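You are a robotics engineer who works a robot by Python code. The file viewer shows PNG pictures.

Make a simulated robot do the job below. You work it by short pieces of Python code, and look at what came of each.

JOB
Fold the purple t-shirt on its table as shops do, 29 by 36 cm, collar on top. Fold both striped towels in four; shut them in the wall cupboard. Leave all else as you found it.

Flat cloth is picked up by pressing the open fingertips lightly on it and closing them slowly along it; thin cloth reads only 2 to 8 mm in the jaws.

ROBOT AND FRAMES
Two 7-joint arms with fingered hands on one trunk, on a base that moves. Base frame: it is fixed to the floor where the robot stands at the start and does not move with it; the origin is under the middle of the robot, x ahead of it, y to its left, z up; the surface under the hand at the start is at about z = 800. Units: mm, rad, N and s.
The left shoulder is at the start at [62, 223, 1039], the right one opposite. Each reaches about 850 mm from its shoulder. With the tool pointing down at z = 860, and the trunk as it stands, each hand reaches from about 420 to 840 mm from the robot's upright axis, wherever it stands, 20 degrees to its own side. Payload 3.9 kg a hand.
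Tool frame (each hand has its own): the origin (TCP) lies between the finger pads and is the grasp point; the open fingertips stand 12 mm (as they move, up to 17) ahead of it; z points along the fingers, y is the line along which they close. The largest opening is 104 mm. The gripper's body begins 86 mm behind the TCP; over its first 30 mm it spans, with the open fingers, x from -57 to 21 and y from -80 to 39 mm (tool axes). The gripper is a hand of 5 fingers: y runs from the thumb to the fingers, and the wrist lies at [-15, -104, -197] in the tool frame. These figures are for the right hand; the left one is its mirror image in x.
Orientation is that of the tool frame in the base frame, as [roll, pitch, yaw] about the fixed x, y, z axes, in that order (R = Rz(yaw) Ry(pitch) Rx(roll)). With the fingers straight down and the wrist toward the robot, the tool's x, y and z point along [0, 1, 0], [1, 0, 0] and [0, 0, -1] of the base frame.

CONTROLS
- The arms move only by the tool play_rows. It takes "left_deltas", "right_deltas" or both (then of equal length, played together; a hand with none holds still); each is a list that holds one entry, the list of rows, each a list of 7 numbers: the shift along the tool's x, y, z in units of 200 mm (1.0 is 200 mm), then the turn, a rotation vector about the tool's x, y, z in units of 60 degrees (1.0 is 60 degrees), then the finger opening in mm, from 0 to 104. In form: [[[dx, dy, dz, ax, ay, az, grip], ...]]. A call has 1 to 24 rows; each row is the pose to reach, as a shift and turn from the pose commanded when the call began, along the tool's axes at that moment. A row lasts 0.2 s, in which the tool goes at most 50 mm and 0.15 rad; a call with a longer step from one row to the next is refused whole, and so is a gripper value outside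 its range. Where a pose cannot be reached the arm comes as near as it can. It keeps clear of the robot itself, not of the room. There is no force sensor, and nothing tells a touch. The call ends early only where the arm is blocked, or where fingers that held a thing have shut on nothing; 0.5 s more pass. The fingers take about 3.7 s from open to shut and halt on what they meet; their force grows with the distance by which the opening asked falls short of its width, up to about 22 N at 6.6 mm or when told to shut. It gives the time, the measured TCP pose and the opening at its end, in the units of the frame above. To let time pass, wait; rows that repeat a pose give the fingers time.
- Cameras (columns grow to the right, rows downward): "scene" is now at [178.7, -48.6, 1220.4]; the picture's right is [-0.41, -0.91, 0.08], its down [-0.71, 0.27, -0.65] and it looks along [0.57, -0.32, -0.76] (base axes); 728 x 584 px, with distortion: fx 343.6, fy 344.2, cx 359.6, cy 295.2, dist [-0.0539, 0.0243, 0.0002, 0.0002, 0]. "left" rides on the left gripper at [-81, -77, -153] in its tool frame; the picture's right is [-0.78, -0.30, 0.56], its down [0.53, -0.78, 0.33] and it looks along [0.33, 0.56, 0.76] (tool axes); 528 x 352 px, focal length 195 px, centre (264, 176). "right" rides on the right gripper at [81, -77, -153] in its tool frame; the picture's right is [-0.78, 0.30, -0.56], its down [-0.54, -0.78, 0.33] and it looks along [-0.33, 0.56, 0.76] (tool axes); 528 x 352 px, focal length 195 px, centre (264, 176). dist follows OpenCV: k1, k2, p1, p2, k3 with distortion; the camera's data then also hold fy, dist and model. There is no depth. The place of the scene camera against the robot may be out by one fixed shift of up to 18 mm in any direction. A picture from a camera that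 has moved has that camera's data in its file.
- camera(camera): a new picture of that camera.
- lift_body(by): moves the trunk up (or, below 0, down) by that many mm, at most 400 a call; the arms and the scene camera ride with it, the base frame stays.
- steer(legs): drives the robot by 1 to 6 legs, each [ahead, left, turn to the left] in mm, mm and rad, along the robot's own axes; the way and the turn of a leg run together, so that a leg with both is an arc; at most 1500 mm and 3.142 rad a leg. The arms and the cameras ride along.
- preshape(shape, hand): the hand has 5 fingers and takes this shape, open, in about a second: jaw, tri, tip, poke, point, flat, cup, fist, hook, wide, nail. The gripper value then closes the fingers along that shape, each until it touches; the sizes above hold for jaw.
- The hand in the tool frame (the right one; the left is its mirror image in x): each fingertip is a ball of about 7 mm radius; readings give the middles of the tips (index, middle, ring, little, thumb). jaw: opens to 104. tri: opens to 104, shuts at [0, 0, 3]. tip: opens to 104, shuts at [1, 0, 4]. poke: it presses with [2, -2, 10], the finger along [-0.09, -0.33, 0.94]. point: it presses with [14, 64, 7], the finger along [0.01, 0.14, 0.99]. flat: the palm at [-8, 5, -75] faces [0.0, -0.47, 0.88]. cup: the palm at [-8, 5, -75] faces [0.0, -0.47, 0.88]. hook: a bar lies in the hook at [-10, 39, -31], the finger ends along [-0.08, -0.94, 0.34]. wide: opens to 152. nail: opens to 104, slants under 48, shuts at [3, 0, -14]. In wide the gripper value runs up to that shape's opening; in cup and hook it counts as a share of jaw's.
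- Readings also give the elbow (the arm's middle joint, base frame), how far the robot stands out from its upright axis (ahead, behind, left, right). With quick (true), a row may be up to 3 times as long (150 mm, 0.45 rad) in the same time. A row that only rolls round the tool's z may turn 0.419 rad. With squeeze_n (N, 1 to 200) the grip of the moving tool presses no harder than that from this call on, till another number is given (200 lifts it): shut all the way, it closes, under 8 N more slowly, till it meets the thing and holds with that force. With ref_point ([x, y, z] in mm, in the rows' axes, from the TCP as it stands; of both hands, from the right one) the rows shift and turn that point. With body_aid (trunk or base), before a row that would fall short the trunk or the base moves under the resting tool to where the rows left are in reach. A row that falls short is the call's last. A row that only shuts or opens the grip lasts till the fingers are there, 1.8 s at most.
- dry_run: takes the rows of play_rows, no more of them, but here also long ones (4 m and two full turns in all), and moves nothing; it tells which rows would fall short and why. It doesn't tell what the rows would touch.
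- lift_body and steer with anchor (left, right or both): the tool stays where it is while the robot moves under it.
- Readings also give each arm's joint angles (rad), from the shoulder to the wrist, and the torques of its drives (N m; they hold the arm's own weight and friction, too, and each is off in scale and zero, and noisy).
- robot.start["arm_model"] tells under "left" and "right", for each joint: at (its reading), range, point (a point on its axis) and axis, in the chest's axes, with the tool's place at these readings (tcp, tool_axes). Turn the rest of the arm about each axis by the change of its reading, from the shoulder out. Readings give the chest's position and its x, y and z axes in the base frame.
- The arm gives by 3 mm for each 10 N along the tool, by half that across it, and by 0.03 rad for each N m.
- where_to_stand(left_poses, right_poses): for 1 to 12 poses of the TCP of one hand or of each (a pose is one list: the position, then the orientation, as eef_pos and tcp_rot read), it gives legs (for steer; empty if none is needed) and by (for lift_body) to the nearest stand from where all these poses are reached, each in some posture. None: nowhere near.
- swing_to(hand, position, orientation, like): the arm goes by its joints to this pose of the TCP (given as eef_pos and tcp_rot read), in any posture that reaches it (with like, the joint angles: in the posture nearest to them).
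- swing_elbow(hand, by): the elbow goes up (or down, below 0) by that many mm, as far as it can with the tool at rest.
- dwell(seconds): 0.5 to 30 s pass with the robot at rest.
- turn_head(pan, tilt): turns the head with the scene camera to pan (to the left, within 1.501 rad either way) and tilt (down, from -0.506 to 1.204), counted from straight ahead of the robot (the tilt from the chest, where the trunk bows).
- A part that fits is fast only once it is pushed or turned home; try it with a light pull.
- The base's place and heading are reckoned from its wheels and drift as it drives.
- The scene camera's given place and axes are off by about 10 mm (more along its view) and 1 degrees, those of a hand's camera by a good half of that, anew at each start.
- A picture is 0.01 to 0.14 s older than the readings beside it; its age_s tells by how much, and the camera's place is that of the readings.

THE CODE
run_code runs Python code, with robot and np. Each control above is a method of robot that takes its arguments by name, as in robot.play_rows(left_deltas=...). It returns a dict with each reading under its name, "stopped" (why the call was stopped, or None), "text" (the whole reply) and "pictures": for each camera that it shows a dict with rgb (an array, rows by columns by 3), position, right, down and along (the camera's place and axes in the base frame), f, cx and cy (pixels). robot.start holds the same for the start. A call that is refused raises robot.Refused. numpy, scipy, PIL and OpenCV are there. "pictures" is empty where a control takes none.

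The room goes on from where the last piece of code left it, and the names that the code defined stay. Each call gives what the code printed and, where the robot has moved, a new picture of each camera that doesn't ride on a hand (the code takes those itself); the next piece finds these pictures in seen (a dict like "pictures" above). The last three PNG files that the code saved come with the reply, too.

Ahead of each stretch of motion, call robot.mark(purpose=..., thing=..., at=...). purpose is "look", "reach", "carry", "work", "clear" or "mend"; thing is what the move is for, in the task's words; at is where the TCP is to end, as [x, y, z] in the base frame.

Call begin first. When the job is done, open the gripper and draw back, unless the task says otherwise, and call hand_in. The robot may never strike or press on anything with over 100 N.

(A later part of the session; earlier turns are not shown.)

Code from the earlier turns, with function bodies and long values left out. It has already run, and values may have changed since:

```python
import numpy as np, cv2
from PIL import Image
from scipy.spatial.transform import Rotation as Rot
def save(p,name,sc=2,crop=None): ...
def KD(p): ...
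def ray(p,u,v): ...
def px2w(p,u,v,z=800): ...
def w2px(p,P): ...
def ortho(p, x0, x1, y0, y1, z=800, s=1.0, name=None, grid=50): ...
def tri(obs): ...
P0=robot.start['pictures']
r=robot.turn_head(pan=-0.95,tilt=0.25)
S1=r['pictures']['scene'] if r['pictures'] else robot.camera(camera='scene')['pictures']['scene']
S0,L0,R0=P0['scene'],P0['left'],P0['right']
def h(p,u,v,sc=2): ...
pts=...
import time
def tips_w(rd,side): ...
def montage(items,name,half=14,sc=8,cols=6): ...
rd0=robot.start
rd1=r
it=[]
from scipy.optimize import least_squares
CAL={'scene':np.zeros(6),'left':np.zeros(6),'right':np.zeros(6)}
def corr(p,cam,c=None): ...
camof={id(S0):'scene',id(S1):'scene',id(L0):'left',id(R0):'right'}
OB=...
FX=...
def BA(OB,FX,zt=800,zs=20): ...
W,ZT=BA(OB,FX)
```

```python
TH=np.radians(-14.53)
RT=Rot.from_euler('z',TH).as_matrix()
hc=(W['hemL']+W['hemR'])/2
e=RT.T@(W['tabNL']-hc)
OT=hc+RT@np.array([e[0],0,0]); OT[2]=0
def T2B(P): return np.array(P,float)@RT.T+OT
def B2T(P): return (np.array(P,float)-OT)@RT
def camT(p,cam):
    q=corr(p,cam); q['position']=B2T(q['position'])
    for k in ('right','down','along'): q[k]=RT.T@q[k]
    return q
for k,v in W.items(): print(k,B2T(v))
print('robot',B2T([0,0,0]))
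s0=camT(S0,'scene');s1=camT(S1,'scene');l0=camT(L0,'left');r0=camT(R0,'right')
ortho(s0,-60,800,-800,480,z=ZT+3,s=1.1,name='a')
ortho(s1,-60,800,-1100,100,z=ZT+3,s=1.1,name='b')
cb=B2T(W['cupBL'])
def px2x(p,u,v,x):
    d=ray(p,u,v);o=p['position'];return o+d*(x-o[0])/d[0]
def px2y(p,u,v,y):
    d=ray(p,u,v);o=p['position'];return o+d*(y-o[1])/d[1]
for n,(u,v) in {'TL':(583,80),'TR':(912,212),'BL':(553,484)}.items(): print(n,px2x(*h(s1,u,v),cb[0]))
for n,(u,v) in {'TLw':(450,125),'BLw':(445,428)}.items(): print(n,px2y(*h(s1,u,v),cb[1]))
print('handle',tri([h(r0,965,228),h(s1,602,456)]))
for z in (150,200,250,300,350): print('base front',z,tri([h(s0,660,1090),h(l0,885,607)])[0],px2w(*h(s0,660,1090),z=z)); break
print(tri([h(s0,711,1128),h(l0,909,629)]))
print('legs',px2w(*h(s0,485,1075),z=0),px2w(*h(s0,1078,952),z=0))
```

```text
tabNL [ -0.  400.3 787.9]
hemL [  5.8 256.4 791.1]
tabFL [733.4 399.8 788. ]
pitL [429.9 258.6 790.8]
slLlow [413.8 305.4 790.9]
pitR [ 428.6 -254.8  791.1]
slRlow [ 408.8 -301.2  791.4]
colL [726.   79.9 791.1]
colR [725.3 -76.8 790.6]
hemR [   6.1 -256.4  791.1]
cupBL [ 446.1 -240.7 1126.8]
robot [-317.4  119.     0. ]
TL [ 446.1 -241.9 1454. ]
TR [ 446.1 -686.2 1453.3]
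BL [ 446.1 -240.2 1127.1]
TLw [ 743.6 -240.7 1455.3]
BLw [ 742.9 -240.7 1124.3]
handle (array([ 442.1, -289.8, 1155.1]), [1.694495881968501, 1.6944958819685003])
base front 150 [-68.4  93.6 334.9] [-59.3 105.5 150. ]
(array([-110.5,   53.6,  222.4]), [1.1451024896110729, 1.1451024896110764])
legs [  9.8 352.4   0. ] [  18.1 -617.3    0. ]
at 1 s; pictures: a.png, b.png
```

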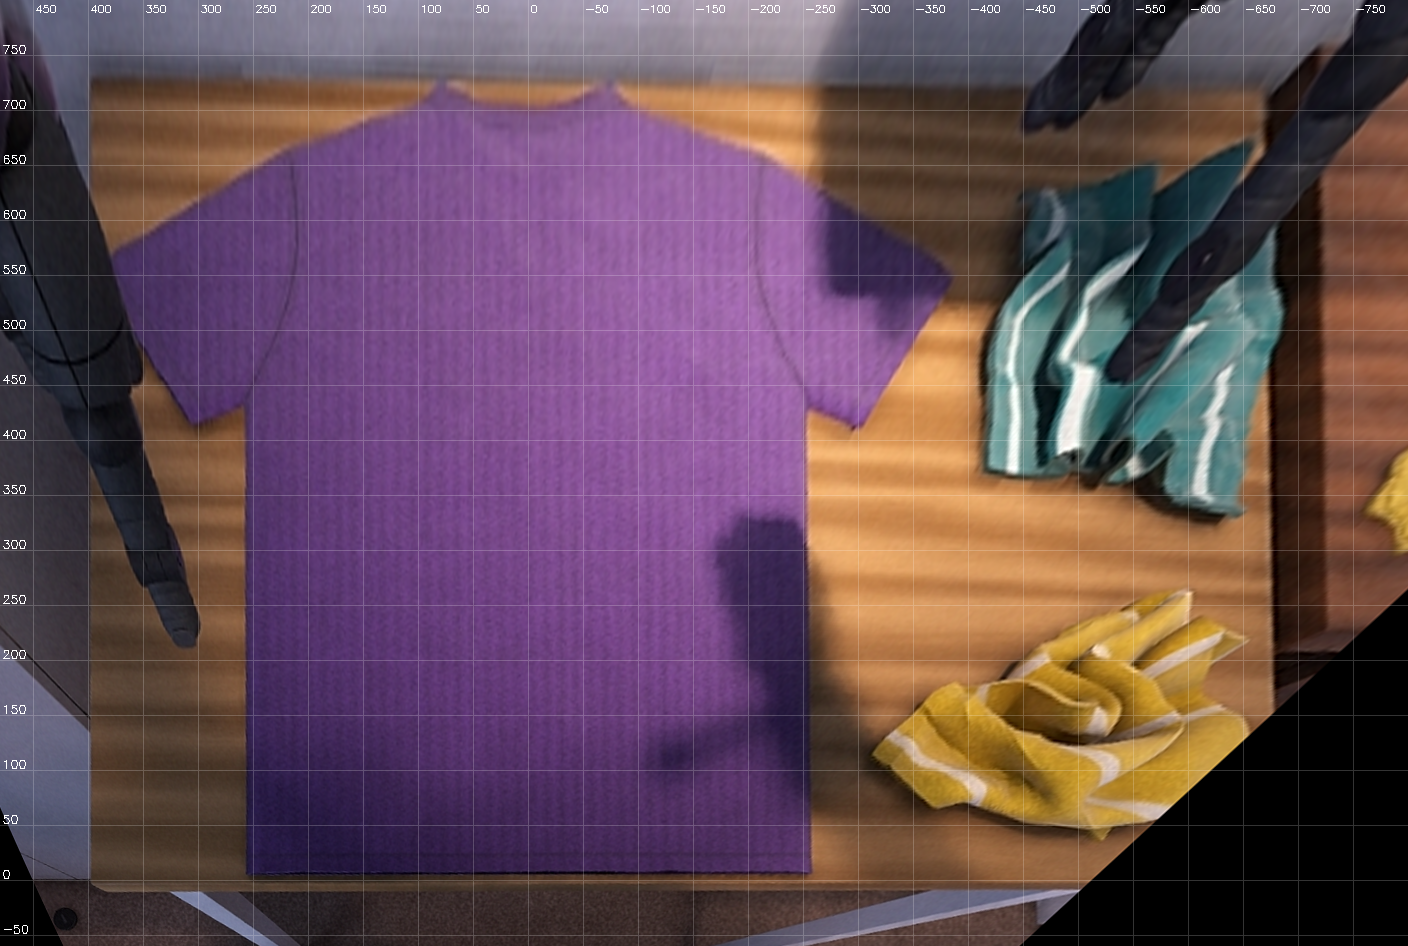

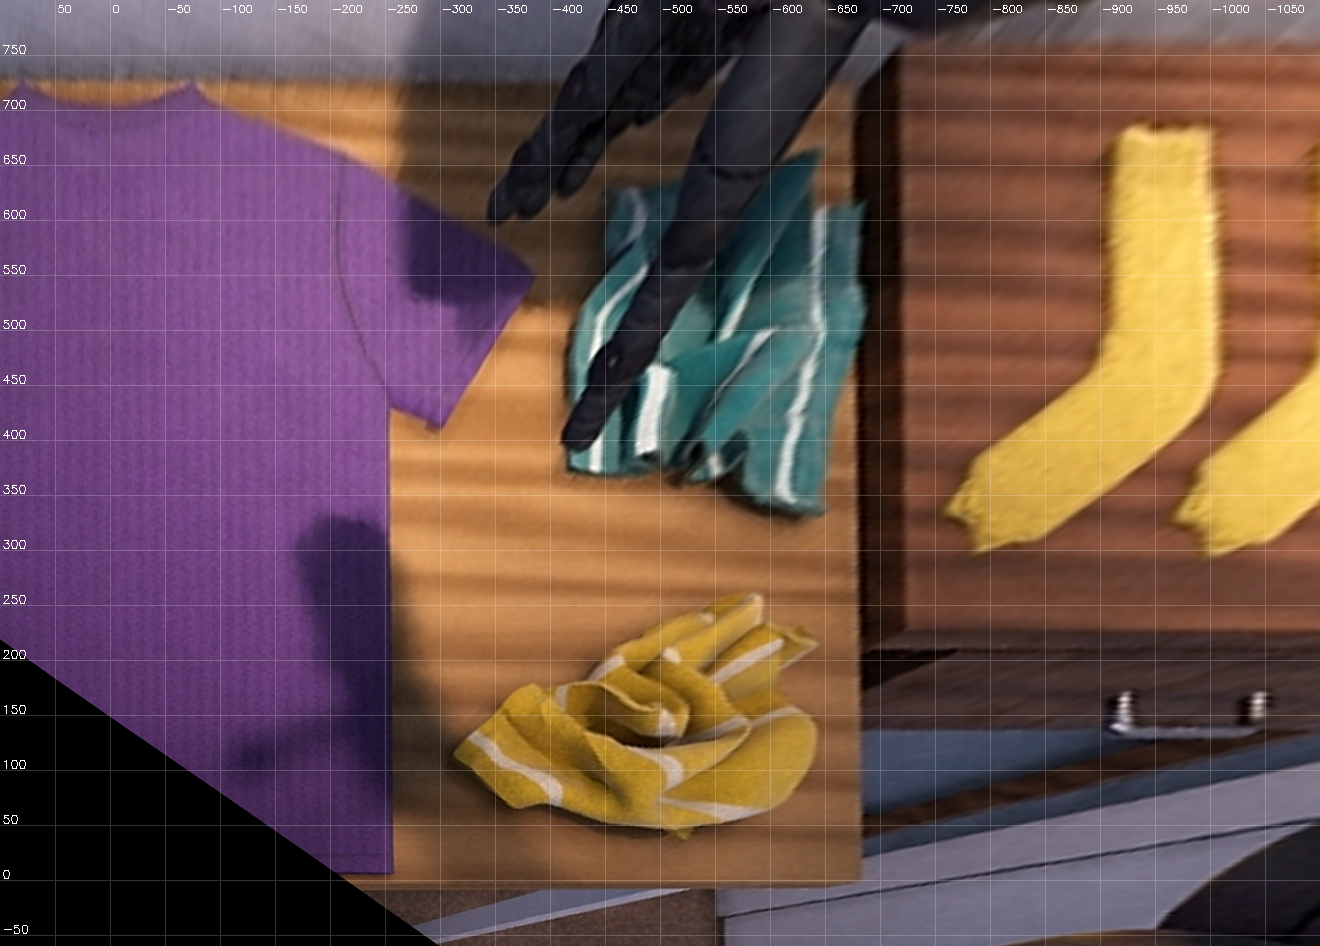

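```python
AM=robot.start['arm_model']
def fk(side,q,full=False):
    m=AM[side]; R=np.eye(3); t=np.zeros(3); pts=[];axs=[]
    for i in range(7):
        a=np.array(m['axis'][i]);a=a/np.linalg.norm(a);p=np.array(m['point'][i])
        pts.append(R@p+t);axs.append(R@a)
        th=q[i]-m['at'][i]
        K=np.array([[0,-a[2],a[1]],[a[2],0,-a[0]],[-a[1],a[0],0]])
        Ri=np.eye(3)+np.sin(th)*K+(1-np.cos(th))*K@K
        t=R@(p-Ri@p)+t; R=R@Ri
    P=R@np.array(m['tcp'])+t; Rt=R@np.array(m['tool_axes']).T
    return (P,Rt,np.array(pts),np.array(axs)) if full else (P,Rt)
def ik(side,P,R,q0,iters=60,center=0.05):
    lo,hi=np.array(AM[side]['range']).T; q=np.array(q0,float)
    for it in range(iters):
        p,Rt,pts,axs=fk(side,q,True)
        e=np.concatenate([(P-p)/300,Rot.from_matrix(R@Rt.T).as_rotvec()])
        J=np.vstack([np.cross(axs,p-pts).T/300,axs.T])
        Ji=J.T@np.linalg.inv(J@J.T+1e-3*np.eye(6))
        u=(q-(lo+hi)/2)/((hi-lo)/2)
        dq=Ji@e+(np.eye(7)-np.linalg.pinv(J)@J)@(-center*u**5*3)*(it<iters-8)
        q=np.clip(q+dq*min(1,0.3/(np.abs(dq).max()+1e-9)),lo+0.02,hi-0.02)
    p,Rt=fk(side,q)
    return q,np.linalg.norm(P-p),np.linalg.norm(Rot.from_matrix(R@Rt.T).as_rotvec())
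def toolR(yaw,tx=0,ty=0):
    # table frame; yaw (deg) = heading of the tool's y (thumb->fingers); then lean about table x / y (deg)
    a=np.radians(yaw); y=np.array([np.cos(a),np.sin(a),0]); z=np.array([0,0,-1.]); x=np.cross(y,z)
    return Rot.from_rotvec(np.radians([tx,ty,0])).as_matrix()@np.stack([x,y,z],1)
def pose6(P,R): return [*map(float,T2B(P)),*map(float,Rot.from_matrix(RT@R).as_euler('xyz'))]
def wts(L,R_):
    kw={}
    if L: kw['left_poses']=[pose6(*a) for a in L]
    if R_: kw['right_poses']=[pose6(*a) for a in R_]
    o=robot.where_to_stand(**kw); print(o['text']); return o
o=wts([([670,125,802],toolR(0))],[([670,-125,802],toolR(0))])
print({k:v for k,v in o.items() if k!='text'})
o=wts([([670,125,802],toolR(-90))],[([670,-125,802],toolR(90))])
o=wts([([670,125,802],toolR(-45))],[([670,-125,802],toolR(45))])
o=wts([([500,330,802],toolR(-70)),([500,-40,802],toolR(-70))],[([40,245,802],toolR(90)),([40,45,802],toolR(90))])
```

```text
legs: [[225.0, -150.0, 0.0], [0.0, 0.0, -0.262]]
by: 0.0
{'stopped': None, 'legs': [[225.0, -150.0, 0.0], [0.0, 0.0, -0.262]], 'by': 0.0, 'pictures': {}}
legs: None
by: None
legs: None
by: None
legs: [[225.0, -150.0, 0.0], [0.0, 0.0, -0.524]]
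by: 200.0
at 1 s; pictures: scene
```

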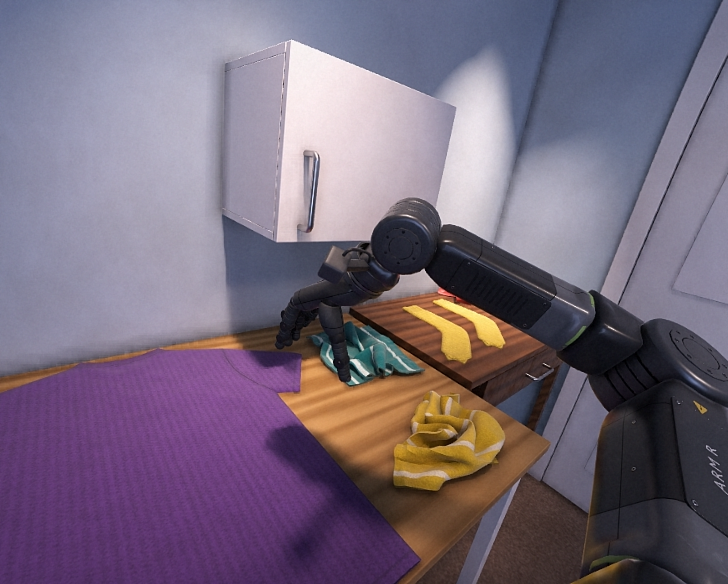

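```python
robot.mark(purpose="look",thing="room between robot and table",at=[440.7,-430,1017.4])
r=robot.turn_head(pan=-0.2,tilt=1.2)
S2=robot.camera(camera='scene')['pictures']['scene']
s2=camT(S2,'scene'); print(s2['position'])
im=(255*(S2['rgb']/255.)**0.6).astype(np.uint8).copy()
im=cv2.resize(im,None,fx=2,fy=2)
for z,col in [(790,(255,0,0)),(300,(0,255,0))]:
  for x in (-100,0,100,200):
    uv=w2px(S2,[[x,y,z] for y in np.linspace(-150,150,7)])*2
    if (uv>-1000).all():
        cv2.polylines(im,[uv.astype(np.int32)],False,col,1); cv2.putText(im,f'x{x} z{z}',tuple(uv[-1].astype(int).tolist()),0,0.5,col,1)
Image.fromarray(im).save('a.png')
```

```text
[-179.2  140.  1181. ]
at 3 s; pictures: scene, a.png
```

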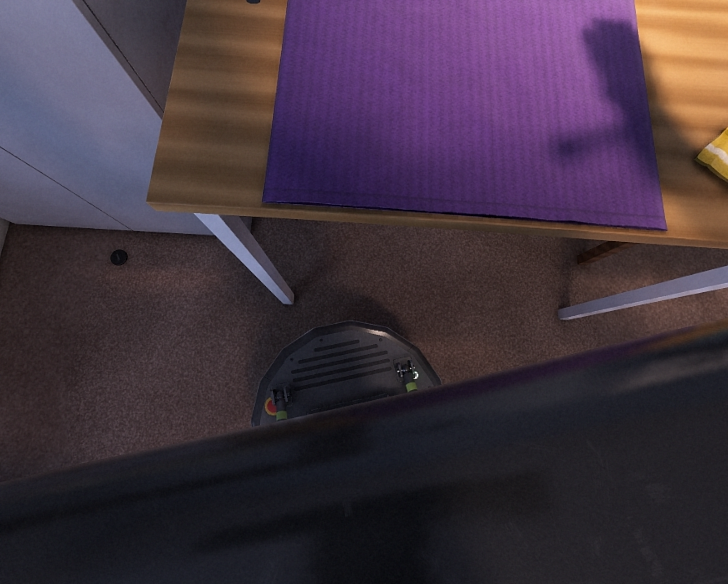

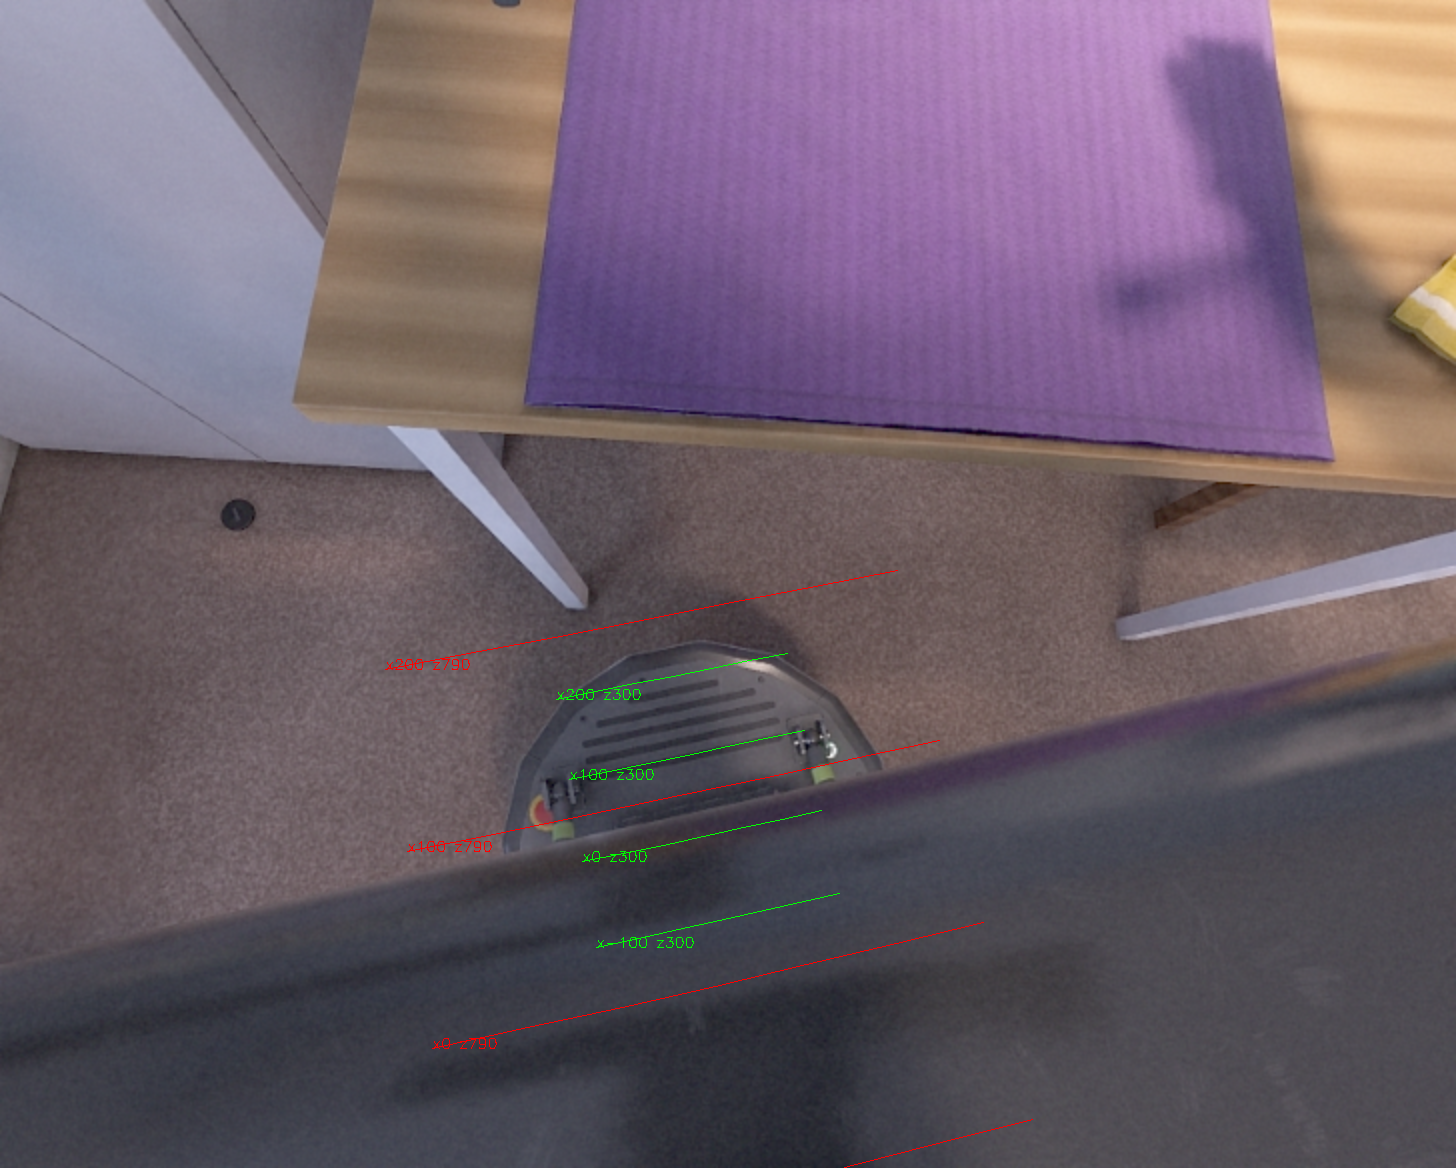

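```python
def stand_of(o,rd=None):
    if o['legs'] is None: return None
    x,y,hd=(rd or r)['robot x, y, heading']
    for a,b,t in o['legs']:
        x+=a*np.cos(hd)-b*np.sin(hd); y+=a*np.sin(hd)+b*np.cos(hd); hd+=t
    return B2T([x,y,0])[:2].round(),round(np.degrees(hd-TH),1),o['by']
def wts(L,R_):
    kw={}
    if L: kw['left_poses']=[pose6(*a) for a in L]
    if R_: kw['right_poses']=[pose6(*a) for a in R_]
    o=robot.where_to_stand(**kw); return stand_of(o)
for x in (450,500,550,600,650,700,750,800,900):
    print(x,wts([([x,125,802],toolR(0))],[([x,-125,802],toolR(0))]), wts(None,[([x,-125,802],toolR(0))]))
print(wts([([-1200,125,802],toolR(0))],[([-1200,-125,802],toolR(0))]))
print(wts([([-400,125,802],toolR(0))],[([-400,-125,802],toolR(0))]))
o=robot.dry_run(right_deltas=[[[0,2.0,1.0,0,0,0,104]]]);print(o['text'])
o=robot.dry_run(right_deltas=[[[0,1.7,1.07,0,0,0,104]]]);print(o['text'])
```

```text
450 (array([-133.,   12.]), np.float64(14.6), 0.0) (array([-243.,  139.]), np.float64(14.6), 0.0)
500 (array([-114.,  -60.]), np.float64(14.6), 0.0) (array([-243.,  139.]), np.float64(14.6), -100.0)
550 (array([-60.,  31.]), np.float64(-0.4), 0.0) (array([-152.,   85.]), np.float64(14.6), 0.0)
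600 (array([-60.,  31.]), np.float64(-0.4), 0.0) (array([-152.,   85.]), np.float64(29.6), 0.0)
650 (array([-60.,  31.]), np.float64(-0.4), 0.0) (array([-114.,  -60.]), np.float64(29.6), 0.0)
700 None (array([-133.,   12.]), np.float64(44.6), 0.0)
750 None (array([-133.,   12.]), np.float64(44.6), 0.0)
800 None None
900 None None
(array([-953.,  186.]), np.float64(14.6), 0.0)
(array([-243.,  139.]), np.float64(14.6), 0.0)
right hand would fall short: row 1 (row 1: joint 1, 2 at its end (1 is at the shoulder); short by 109.0 mm and 0.0 rad; no clear posture reaches the last pose from here; it does with the base 100.0 mm ahead and 0.0 to the left and the trunk moved by -150.0; with body_aid the robot looks for a place from which the rows are in reach)
right fingertips at the last pose, as now bent (base frame): [[898.0, -423.0, 815.0], [899.0, -440.0, 814.0], [899.0, -457.0, 818.0], [897.0, -472.0, 837.0], [781.0, -429.0, 817.0]]
right hand would fall short: row 1 (row 1: joint 1, 2 at its end (1 is at the shoulder); short by 51.0 mm and 0.0 rad; the last pose is in reach with the trunk moved by -50.0 mm; with body_aid the robot looks for a place from which the rows are in reach)
right fingertips at the last pose, as now bent (base frame): [[838.0, -423.0, 802.0], [839.0, -440.0, 801.0], [839.0, -457.0, 805.0], [837.0, -472.0, 824.0], [721.0, -429.0, 803.0]]
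at 3 s; pictures: scene
```

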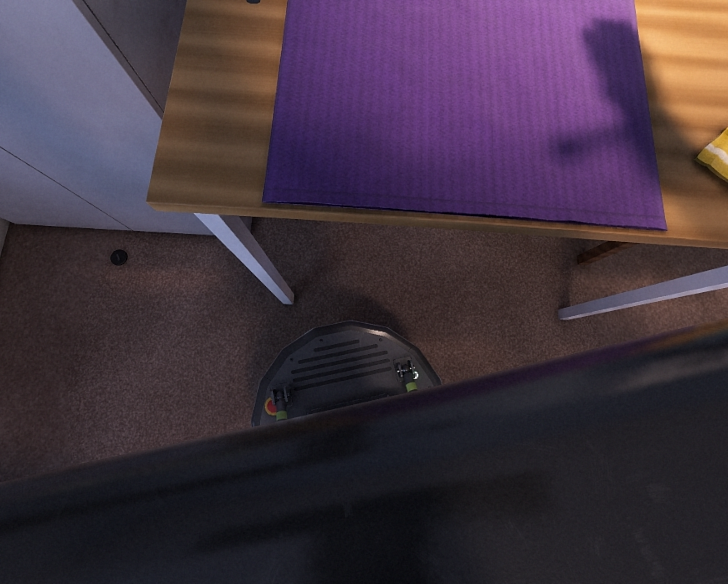

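```python
from scipy.spatial.transform import Slerp
RD=r
def meas(side,rd=None):
    rd=rd or RD
    return B2T(rd[side+'_eef_pos']),RT.T@Rot.from_euler('xyz',rd[side+'_tcp_rot']).as_matrix()
def stand(rd=None):
    x,y,hd=(rd or RD)['robot x, y, heading']; p=B2T([x,y,0]); return np.array([p[0],p[1],np.degrees(hd-TH)])
def mkrows(P0_,R0_,seq):
    return [[*map(float,R0_.T@(np.array(P)-P0_)/200),*map(float,Rot.from_matrix(R0_.T@R).as_rotvec()/np.radians(60)),float(g)] for P,R,g in seq]
def as_if(st,lift,P,R):
    # pose that, from the present stand, is the same against the robot as (P,R) from stand st
    c=stand(); D=Rot.from_euler('z',c[2]-st[2],degrees=True).as_matrix()
    return D@(np.array(P,float)-[st[0],st[1],lift])+[c[0],c[1],0],D@R
def dry(L=None,R_=None,st=None,lift=0):
    kw={}
    for side,seq in (('left',L),('right',R_)):
        if seq:
            if st is not None: seq=[(*as_if(st,lift,P,R),g) for P,R,g in seq]
            kw[side+'_deltas']=[mkrows(*meas(side),seq)]
    o=robot.dry_run(**kw); return o
def short(o): return ' | '.join(l[:230] for l in o['text'].split('\n') if 'fingertips' not in l)
def farL(g=(500,345),yaw0=100,yaw1=75,ty=0):
    x,y=g
    return [([x,y-60,900],toolR(yaw0,0,ty),60),([x,y,803],toolR(yaw0,0,ty),60),([x,145+(y-145)*.6,803+(y-145)*.55],toolR((2*yaw0+yaw1)/3,0,ty),60),([x,145,803+(y-145)*.8],toolR((yaw0+yaw1)/2,0,ty),60),([x,290-y,820],toolR(yaw1,0,ty),60)]
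def nearL(g=(50,245),yaw=-90,ty=5):
    x,y=g
    return [([x+60,y,900],toolR(yaw,0,ty),60),([x,y,803],toolR(yaw,0,ty),60),([x,205,865],toolR(yaw,0,ty),60),([x,145,885],toolR(yaw,0,ty),60),([x,290-y,820],toolR(yaw,0,ty),60)]
t=time.time()
for st,lift in [((-190,80,30),0),((-190,80,30),100),((-150,50,40),100),((-220,100,20),0)]:
    o=dry(nearL(),farL(ty=-12),st,lift); print(st,lift,short(o),time.time()-t)
print({k:v for k,v in o.items() if k!='text'})
print('cabinet',tri([h(l0,411,158),h(s0,140,370)]))
```

```text
(-190, 80, 30) 0 right hand would fall short: row 1, 2, 3 (row 1: joint 1, 2 at its end (1 is at the shoulder); short by 29.0 mm and 0.087 rad; another posture of the arm reaches the last pose; with body_aid the robot looks for a place from which  0.34224510192871094
(-190, 80, 30) 100 right hand would fall short: row 1, 2, 3 (row 1: joint 1, 2 at its end (1 is at the shoulder); short by 42.0 mm and 0.122 rad; another posture of the arm reaches the last pose; with body_aid the robot looks for a place from which  0.6858069896697998
(-150, 50, 40) 100 right hand would fall short: row 2, 3 (row 2: joint 1, 2 at its end (1 is at the shoulder); short by 67.0 mm and 0.0 rad; another posture of the arm reaches the last pose; with body_aid the robot looks for a place from which the r 1.0033080577850342
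(-220, 100, 20) 0 right hand would fall short: row 1, 2, 3, 4 (row 1: joint 1, 2 at its end (1 is at the shoulder); short by 114.0 mm and 0.314 rad; another posture of the arm reaches the last pose; with body_aid the robot looks for a place from wh 1.3439462184906006
{'stopped': None, 'right hand would fall short': 'row 1, 2, 3, 4 (row 1: joint 1, 2 at its end (1 is at the shoulder); short by 114.0 mm and 0.314 rad; another posture of the arm reaches the last pose; with body_aid the robot looks for a place from which the rows are in reach)', 'left fingertips at the last pose, as now bent (base frame)': [[211.0, -195.0, 819.0], [226.0, -202.0, 816.0], [242.0, -209.0, 819.0], [259.0, -211.0, 836.0], [256.0, -87.0, 819.0]], 'right fingertips at the last pose, as now bent (base frame)': [[654.0, -339.0, 821.0], [668.0, -348.0, 824.0], [681.0, -357.0, 831.0], [688.0, -366.0, 852.0], [592.0, -439.0, 817.0]], 'pictures': {}}
cabinet (array([-415.5, -107.2, 1385.7]), [38.889559884244775, 38.88955988424493])
at 3 s; pictures: scene
```

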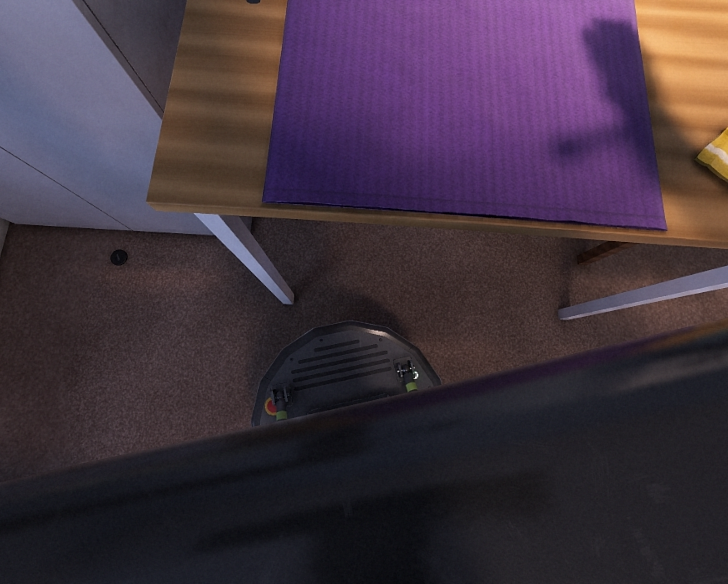

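```python
def chest(rd=None):
    rd=rd or RD
    return B2T(rd['chest position']),RT.T@np.array(rd['chest axes']).T
def ikT(side,P,R,q0=None,st=None,lift=0,**k):
    if st is not None: P,R=as_if(st,lift,P,R)
    c,A=chest()
    return ik(side,A.T@(np.array(P,float)-c),A.T@R,RD[side+'_joint angles'] if q0 is None else q0,**k)
def chain(side,seq,st=None,lift=0,q0=None):
    q=q0
    c,A=chest()
    for P,R,g in seq:
        q,e1,e2=ikT(side,P,R,q,st,lift)
        p,Rt,pts,ax=fk(side,q,True)
        print(side,np.array(P),np.round(q,2).tolist(),round(e1,1),round(e2,3),'d',round(np.linalg.norm(pts[5]-pts[1])),'elbow',pts[3].round(),'wrist',pts[5].round())
chain('right',farL(ty=-12),(-190,80,30))
chain('left',nearL(),(-190,80,30))
chain('right',farL(ty=-12),(-150,50,40))
q=np.array(AM['right']['at']);q[3]=0.035;p,Rt,pts_,ax=fk('right',q,True);print(np.linalg.norm(pts_[5]-pts_[1]))
for a in (0.3,0.5,0.7,0.9,2.5):
    q[3]=a;p,Rt,pts_,ax=fk('right',q,True);print(a,np.linalg.norm(pts_[5]-pts_[1]))
print(dry(None,farL(ty=-12),(-150,50,40),0)['text'])
```

```text
right [500 285 900] [-1.13, 2.55, 1.27, 0.93, 2.22, -1.0, -0.98] 73.5 0.125 d 581 elbow [ 296. -389.  116.] wrist [ 585. -317.  175.]
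right [500 345 803] [-1.13, 2.55, 1.09, 0.88, 2.38, -0.77, -1.06] 182.4 0.292 d 588 elbow [ 297. -390.  112.] wrist [ 595. -347.  140.]
right [500. 265. 913.] [-1.09, 2.55, 1.22, 1.07, 2.15, -0.9, -0.79] 23.1 0.041 d 563 elbow [ 292. -389.  125.] wrist [ 571. -283.  171.]
right [500. 145. 963.] [-0.85, 2.29, 1.07, 1.31, 2.2, -0.95, -0.79] 0.0 0.0 d 524 elbow [ 218. -455.  145.] wrist [ 499. -361.  208.]
right [500 -55 820] [-0.65, 1.82, 0.57, 1.54, 2.21, -0.68, -1.02] 0.0 0.0 d 480 elbow [ 107. -536.   64.] wrist [ 409. -523.   41.]
left [110 245 900] [1.63, 0.46, -1.25, 1.91, 2.01, -1.38, -0.61] 0.0 0.0 d 398 elbow [339. 354.  25.] wrist [384.  70. 122.]
left [ 50 245 803] [1.41, 0.61, -1.34, 2.15, 1.79, -1.25, -0.61] 0.0 0.0 d 337 elbow [316. 396. -39.] wrist [351. 100.  17.]
left [ 50 205 865] [1.55, 0.48, -1.29, 2.16, 1.86, -1.27, -0.42] 0.0 0.0 d 332 elbow [339. 358.  -1.] wrist [320.  65.  74.]
left [ 50 145 885] [1.62, 0.29, -1.3, 2.14, 1.82, -1.22, -0.24] 0.0 0.0 d 338 elbow [357. 300.  21.] wrist [287.  13.  88.]
left [ 50  45 820] [1.53, 0.0, -1.49, 2.04, 1.54, -1.1, -0.07] 0.0 0.0 d 366 elbow [366. 205. -12.] wrist [249. -73.  15.]
right [500 285 900] [-0.98, 2.42, 1.05, 1.29, 2.17, -0.84, -0.76] 0.0 0.0 d 528 elbow [ 258. -424.  137.] wrist [ 536. -306.  155.]
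right [500 345 803] [-1.13, 2.55, 1.0, 1.11, 2.25, -0.66, -0.84] 46.7 0.078 d 557 elbow [ 297. -391.  111.] wrist [ 583. -294.   90.]
right [500. 265. 913.] [-0.88, 2.36, 0.98, 1.42, 2.08, -0.76, -0.54] 0.0 0.0 d 505 elbow [ 233. -441.  147.] wrist [ 508. -315.  160.]
right [500. 145. 963.] [-0.57, 2.05, 0.84, 1.63, 2.04, -0.9, -0.54] 0.0 0.0 d 462 elbow [ 139. -505.  133.] wrist [ 418. -403.  193.]
right [500 -55 820] [-0.21, 1.18, 0.65, 1.84, 1.52, -1.19, -0.67] 0.0 0.0 d 415 elbow [  30. -529. -114.] wrist [ 302. -542.   21.]
630.6331443119964
0.3 628.9393065415236
0.5 620.363229846785
0.7 605.5993368452081
0.9 584.7959472570981
2.5 237.8029197704524
right hand would fall short: row 2 (row 2: joint 1, 2 at its end (1 is at the shoulder); short by 20.0 mm and 0.0 rad; another posture of the arm reaches the last pose; with body_aid the robot looks for a place from which the rows are in reach)
right fingertips at the last pose, as now bent (base frame): [[477.0, -459.0, 821.0], [487.0, -472.0, 823.0], [496.0, -485.0, 831.0], [500.0, -496.0, 852.0], [385.0, -531.0, 817.0]]
at 3 s; pictures: scene
```

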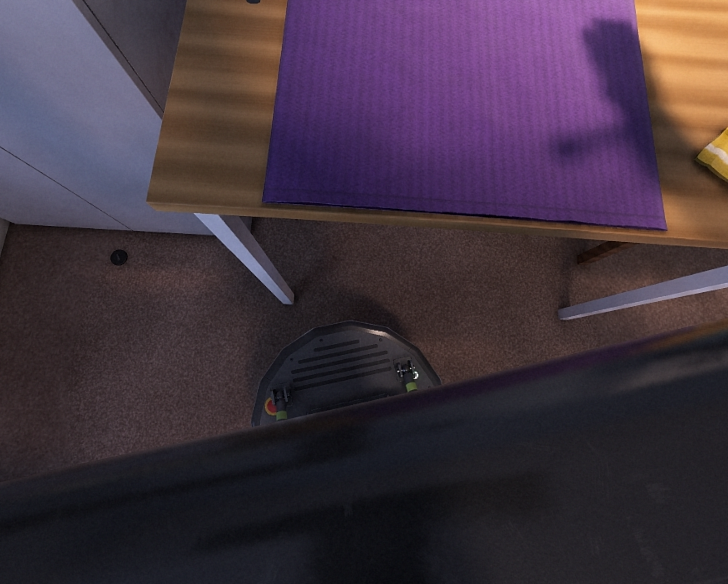

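```python
QG=[1.6,0.4,-1.2,1.2,1.6,-1.2,0.3]
for st in [(-190,80,30),(-160,70,30),(-170,70,35)]:
    print(st); chain('right',farL(g=(520,362),yaw0=95,yaw1=80,ty=-8),st,q0=QG)
chain('left',nearL(g=(35,245)),(-170,70,35))
# cabinet at the left
print(tri([h(s0,6,563),h(l0,420,470)]))
im=(255*(S0['rgb']/255.)**0.6).astype(np.uint8); save(im,'a',sc=3,crop=(0,120,200,520))
im=(255*(L0['rgb']/255.)**0.6).astype(np.uint8); save(im,'b',sc=3,crop=(60,50,320,352))
print(px2w(*h(s2,502,470),z=0),px2w(*h(s2,20,446),z=0),px2w(*h(s2,238,514),z=0),px2w(*h(s2,577,608),z=0),px2w(*h(s2,1120,637),z=0))
```

```text
(-190, 80, 30)
right [520 302 900] [1.71, 0.29, -1.06, 0.59, 1.54, -1.31, -0.95] 0.0 0.0 d 614 elbow [ 353. -298.   56.] wrist [ 628. -247.  171.]
right [520 362 803] [1.67, -0.02, -0.97, 0.05, 1.5, -1.14, -1.25] 12.9 0.005 d 631 elbow [ 363. -197.   46.] wrist [ 664. -193.   76.]
right [520.  275.2 922.4] [2.95, -0.38, -1.13, 0.05, 1.33, -1.71, -2.98] 663.7 2.657 d 631 elbow [ 87. -82. 294.] wrist [143.  29. 571.]
right [520.  145.  976.6] [2.95, -0.38, -1.01, 0.05, 1.44, -1.95, -2.98] 630.1 2.695 d 631 elbow [ 85. -83. 295.] wrist [141.  28. 571.]
right [520 -72 820] [2.95, -0.38, -0.82, 0.05, 1.61, -1.99, -2.98] 875.6 2.93 d 631 elbow [ 83. -85. 296.] wrist [139.  26. 573.]
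(-160, 70, 30)
right [520 302 900] [1.68, 0.36, -1.1, 0.83, 1.55, -1.28, -0.78] 0.0 0.0 d 593 elbow [ 348. -320.   44.] wrist [ 608. -223.  167.]
right [520 362 803] [1.58, 0.11, -1.03, 0.45, 1.45, -1.14, -0.98] 0.0 0.0 d 623 elbow [ 366. -239.   15.] wrist [ 655. -171.   77.]
right [520.  275.2 922.4] [1.67, 0.46, -1.06, 0.99, 1.49, -1.31, -0.64] 0.0 0.0 d 574 elbow [ 337. -351.   41.] wrist [ 582. -243.  184.]
right [520.  145.  976.6] [1.75, 0.81, -1.09, 1.26, 1.66, -1.4, -0.61] 0.0 0.0 d 534 elbow [ 272. -446.   52.] wrist [ 504. -354.  224.]
right [520 -72 820] [1.16, 1.36, -0.93, 1.48, 1.88, -1.08, -0.95] 0.0 0.0 d 493 elbow [ 120. -538.  -21.] wrist [ 415. -536.   47.]
(-170, 70, 35)
right [520 302 900] [1.66, 0.51, -1.1, 0.92, 1.56, -1.29, -0.75] 0.0 0.0 d 583 elbow [ 331. -365.   37.] wrist [ 594. -285.  165.]
right [520 362 803] [1.54, 0.28, -1.03, 0.63, 1.45, -1.14, -0.9] 0.0 0.0 d 612 elbow [ 358. -297.    2.] wrist [ 646. -236.   76.]
right [520.  275.2 922.4] [1.66, 0.6, -1.06, 1.06, 1.51, -1.31, -0.61] 0.0 0.0 d 564 elbow [ 317. -392.   35.] wrist [ 567. -303.  181.]
right [520.  145.  976.6] [1.73, 0.94, -1.08, 1.3, 1.68, -1.4, -0.61] 0.0 0.0 d 527 elbow [ 242. -475.   44.] wrist [ 480. -407.  220.]
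right [520 -72 820] [1.16, 1.51, -1.01, 1.48, 2.01, -1.01, -1.01] 0.0 0.0 d 492 elbow [  77. -547.   -4.] wrist [ 375. -578.   39.]
left [ 95 245 900] [1.63, 0.45, -1.25, 1.96, 2.03, -1.39, -0.63] 0.0 0.0 d 384 elbow [342. 349.  26.] wrist [366.  61. 118.]
left [ 35 245 803] [1.42, 0.6, -1.36, 2.19, 1.8, -1.26, -0.64] 0.0 0.0 d 324 elbow [318. 393. -38.] wrist [335.  95.  14.]
left [ 35 205 865] [1.55, 0.47, -1.3, 2.22, 1.89, -1.27, -0.43] 0.0 0.0 d 317 elbow [340. 355.   1.] wrist [301.  63.  71.]
left [ 35 145 885] [1.63, 0.27, -1.31, 2.21, 1.84, -1.22, -0.24] 0.0 0.0 d 320 elbow [359. 295.  23.] wrist [264.  14.  84.]
left [ 35  45 820] [1.53, -0.03, -1.52, 2.12, 1.53, -1.09, -0.05] 0.0 0.0 d 345 elbow [365. 196. -10.] wrist [219. -68.  10.]
(array([110.8, 359.1, 977.7]), [16.13261059066676, 16.132610590666722])
[251.9 517.2   0. ] [ 247.3 1398.6    0. ] [142.8 980.5   0. ] [  8.3 358.7   0. ] [  10.3 -607.9    0. ]
at 3 s; pictures: a.png, b.png
```

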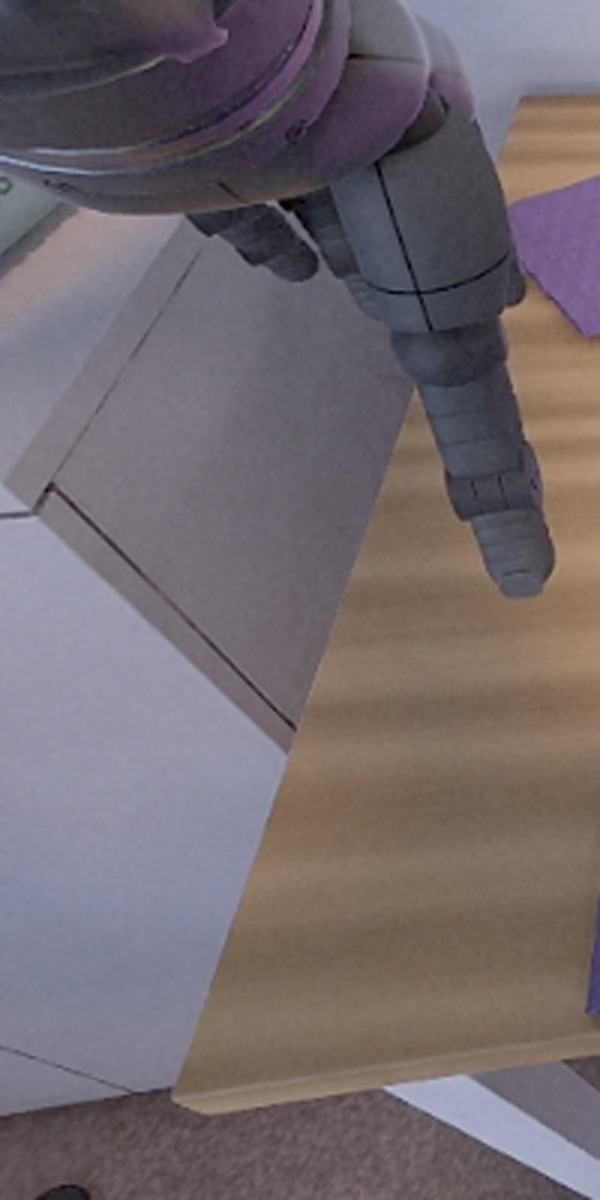

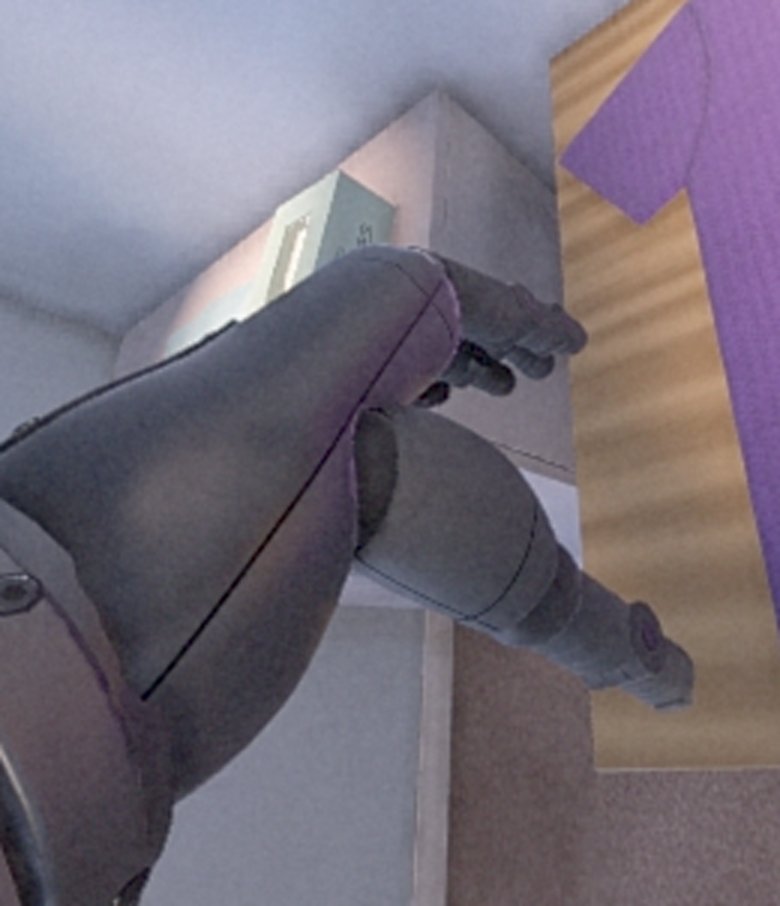

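```python
CMD={}
def upd(o,sync=()):
    global RD
    RD=o
    for s_ in sync: CMD[s_]=(np.array(o[s_+'_eef_pos'],float),Rot.from_euler('xyz',o[s_+'_tcp_rot']).as_matrix())
    return o
BOTH=('left','right')
GR={'left':104.,'right':104.}
upd(r,BOTH)
def cmdT(side): return B2T(CMD[side][0]),RT.T@CMD[side][1]
def rep(o=None):
    o=o or RD
    print('t',o['time'],'stopped',o['stopped'],'stand',stand(o),'chest',B2T(o['chest position']))
    for s_ in BOTH:
        P,R=meas(s_,o);Pc,Rc=cmdT(s_)
        print(' ',s_,P,'err',P-Pc,'rot',round(np.degrees(np.linalg.norm(Rot.from_matrix(R@Rc.T).as_rotvec())),1),'open',o[s_+'_opening'],'q',np.round(o[s_+'_joint angles'],2).tolist(),'elbow',B2T(o[s_+'_elbow']).round())
def mark(purpose,thing,P): robot.mark(purpose=purpose,thing=thing,at=[round(float(a),1) for a in T2B(P)])
def leg_to(st):
    c=stand(); th=np.radians(st[2]-c[2]); a=np.radians(c[2])
    d=np.array([[np.cos(a),np.sin(a)],[-np.sin(a),np.cos(a)]])@(np.array(st[:2])-c[:2])
    if abs(th)>1e-3: d=np.linalg.solve(np.array([[np.sin(th),-(1-np.cos(th))],[1-np.cos(th),np.sin(th)]])/th,d)
    return [float(d[0]),float(d[1]),float(th)]
def snap(cam='scene'):
    p=robot.camera(camera=cam)['pictures'][cam]; q=camT(p,cam); q['raw']=p; return q
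mark('reach','purple t-shirt',[535,335,900])
upd(robot.turn_head(pan=-0.4,tilt=0.75))
lg=leg_to((-160,70,33)); print(lg)
upd(robot.steer(legs=[lg]),BOTH); rep()
s3=snap(); ortho(s3,-60,800,-720,480,z=ZT+3,s=1.0,name='a')
```

```text
[123.13427679011828, -108.97538023000854, 0.32136231284335265]
t 6.4 stopped None stand [-166.5   68.    32.6] chest [-142.1   82.2 1046. ]
  left [ 205.2  305.3 1013.4] err [0. 0. 0.] rot 0.0 open 103.7 q [2.22, 0.35, -1.46, 1.98, 1.44, -1.68, 1.61] elbow [ -46.  523. 1183.]
  right [ 439.1  -55.  1017.8] err [0. 0. 0.] rot 0.0 open 103.7 q [0.39, 1.81, 0.2, 1.93, 1.69, -1.27, 0.41] elbow [ 181. -351. 1122.]
at 6 s; pictures: scene, a.png
```

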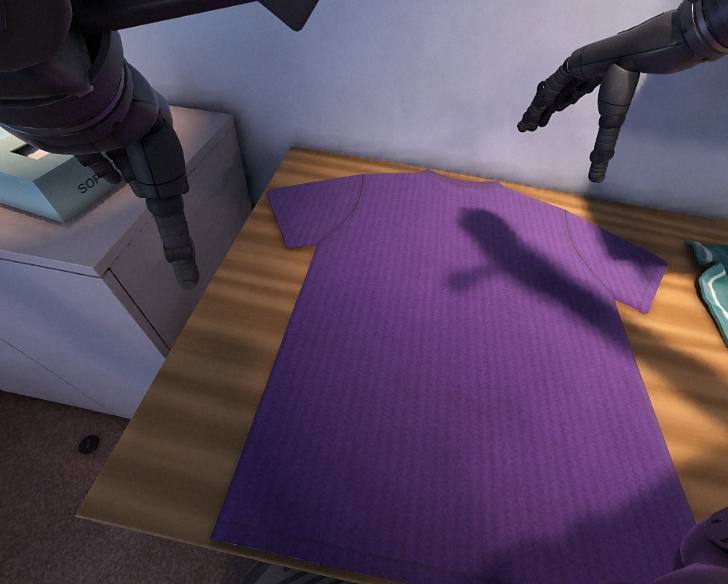

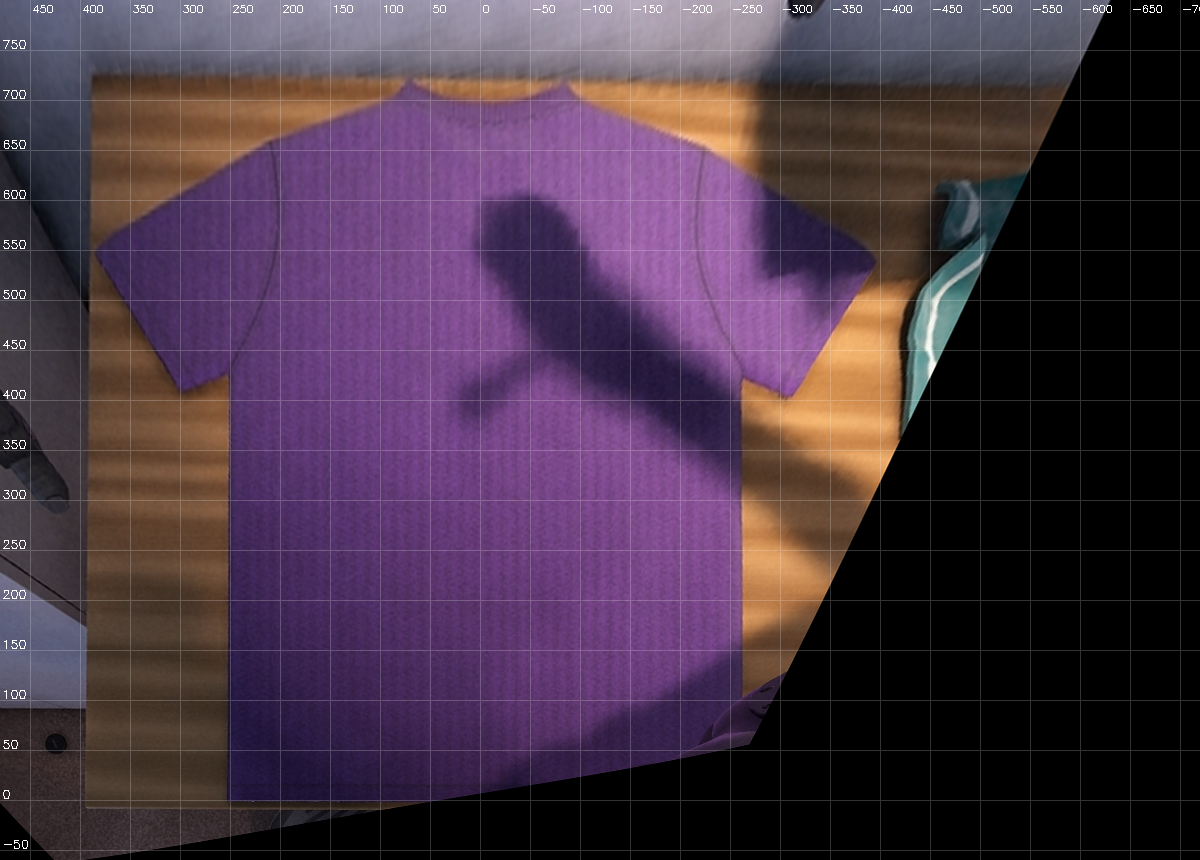

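```python
def reg(obs,true):
    global OT,TH,RT
    obs=np.array(obs,float);true=np.array(true,float)
    a=obs-obs.mean(0);b=true-true.mean(0)
    d=np.arctan2((b[:,0]*a[:,1]-b[:,1]*a[:,0]).sum(),(a*b).sum()) if len(obs)>1 else 0
    D=np.array([[np.cos(d),-np.sin(d)],[np.sin(d),np.cos(d)]])
    t=obs.mean(0)-D@true.mean(0)
    OT=T2B([t[0],t[1],0]);TH+=d;RT=Rot.from_euler('z',TH).as_matrix()
    print('reg',t,round(np.degrees(d),2),'res',np.abs(true@D.T+t-obs).max())
reg([(-0.5,252.5),(425,251.5),(423,-262),(721,71),(720,-85),(-6.5,394)],[(6,256.4),(429.5,257),(428.6,-256),(726,78.5),(725.5,-78),(0,400)])
def interp(P0_,R0_,g0,way,v=40,w=0.12,n=None,ease=True):
    # way: list of (P,R,g); smooth spline through them
    from scipy.interpolate import PchipInterpolator as PI
    Ps=np.array([P0_]+[np.array(a[0],float) for a in way]);Rs=Rot.from_matrix([R0_]+[a[1] for a in way]);gs=[g0]+[a[2] for a in way]
    d=np.maximum(np.linalg.norm(np.diff(Ps,axis=0),axis=1)/v,(Rs[:-1].inv()*Rs[1:]).magnitude()/w)
    d=np.maximum(np.maximum(d,np.abs(np.diff(gs))/7.),1e-3)
    T=np.concatenate([[0],np.cumsum(d)])
    if n is None: n=max(1,int(np.ceil(T[-1]*(1.2 if ease else 1))))
    s=np.arange(1,n+1)/n
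    if ease: s=s-0.22*np.sin(2*np.pi*s)/(2*np.pi)*1.0
    t=np.clip(s*T[-1],0,T[-1])
    return list(zip(PI(T,Ps)(t),Slerp(T,Rs)(t).as_matrix(),np.interp(t,T,gs)))
def play(L=None,R_=None,quiet=False,**kw):
    seqs={k:list(v) for k,v in (('left',L),('right',R_)) if v}
    n=max(len(v) for v in seqs.values())
    for k in seqs: seqs[k]+= [seqs[k][-1]]*(n-len(seqs[k]))
    nch=int(np.ceil(n/24)); m=int(np.ceil(n/nch))
    for i in range(0,n,m):
        a={k+'_deltas':[mkrows(*cmdT(k),v[i:i+m])] for k,v in seqs.items()}
        o=robot.play_rows(**a,**kw); upd(o)
        for k,v in seqs.items():
            P,R,g=v[i:i+m][-1]; CMD[k]=(T2B(P),RT@R); GR[k]=float(g)
        ex=[l for l in o['text'].split('\n') if l.split(':')[0] not in robot.start]
        if ex: print('EXTRA',ex)
        if o['stopped'] or any('short' in l for l in ex):
            print('STOP',o['stopped']); rep(o); upd(o,tuple(seqs)); return False
    if not quiet: rep()
    return True
def plan(L=None,R_=None,**k):
    out={s_:interp(*cmdT(s_),GR[s_],w_,**k) for s_,w_ in (('left',L),('right',R_)) if w_}
    if len(out)==2 and 'n' not in k:
        n=max(map(len,out.values())); out={s_:interp(*cmdT(s_),GR[s_],w_,n=n,**k) for s_,w_ in (('left',L),('right',R_))}
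    return out.get('left'),out.get('right')
def check(L,R_):
    n=max(len(L or []),len(R_ or []))
    idx=np.unique(np.linspace(0,n-1,min(n,24)).round().astype(int))
    f=lambda S:[S[min(i,len(S)-1)] for i in idx] if S else None
    kw={}
    for side,seq in (('left',f(L)),('right',f(R_))):
        if seq: kw[side+'_deltas']=[mkrows(*cmdT(side),seq)]
    o=robot.dry_run(**kw); t='\n'.join(l for l in o['text'].split('\n') if 'fingertips' not in l)
    return ('short' not in t),t
def go(L=None,R_=None,v=40,w=0.12,ease=True,force=False,**kw):
    a,b=plan(L,R_,v=v,w=w,ease=ease)
    ok,t=check(a,b)
    if not ok and not force: print('NOT MOVED:',t); return False
    return play(a,b,**kw)
q,e1,e2=ikT('right',[500,200,960],toolR(70,0,-5),QG);print(q.round(2).tolist(),e1)
chain('right',farL(g=(535,335),yaw0=90,yaw1=90,ty=-6),q0=q)
print(check(*plan([([35,240,870],toolR(-90,0,4),48)])))
```

```text
reg [-5.8 -5.3] -0.09 res 1.4601090003756667
[1.74, 0.86, -1.18, 1.48, 1.49, -1.27, -0.08] 1.2951578393624306e-13
right [535 275 900] [1.65, 0.55, -1.12, 0.98, 1.57, -1.27, -0.67] 0.0 0.0 d 575 elbow [ 326. -377.   34.] wrist [ 586. -288.  162.]
right [535 335 803] [1.52, 0.34, -1.05, 0.75, 1.45, -1.13, -0.78] 0.0 0.0 d 601 elbow [ 353. -315.   -6.] wrist [ 635. -238.   72.]
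right [535.  259.  907.5] [1.63, 0.58, -1.05, 1.03, 1.54, -1.32, -0.66] 0.0 0.0 d 569 elbow [ 321. -387.   29.] wrist [ 576. -302.  168.]
right [535. 145. 955.] [1.7, 0.87, -1.07, 1.22, 1.71, -1.42, -0.7] 0.0 0.0 d 540 elbow [ 260. -460.   39.] wrist [ 507. -398.  203.]
right [535 -45 820] [1.18, 1.3, -0.88, 1.34, 1.91, -1.25, -1.12] 0.0 0.0 d 520 elbow [ 140. -532.  -26.] wrist [ 431. -558.   52.]
(True, 'every row is in reach')
at 6 s; pictures: scene
```

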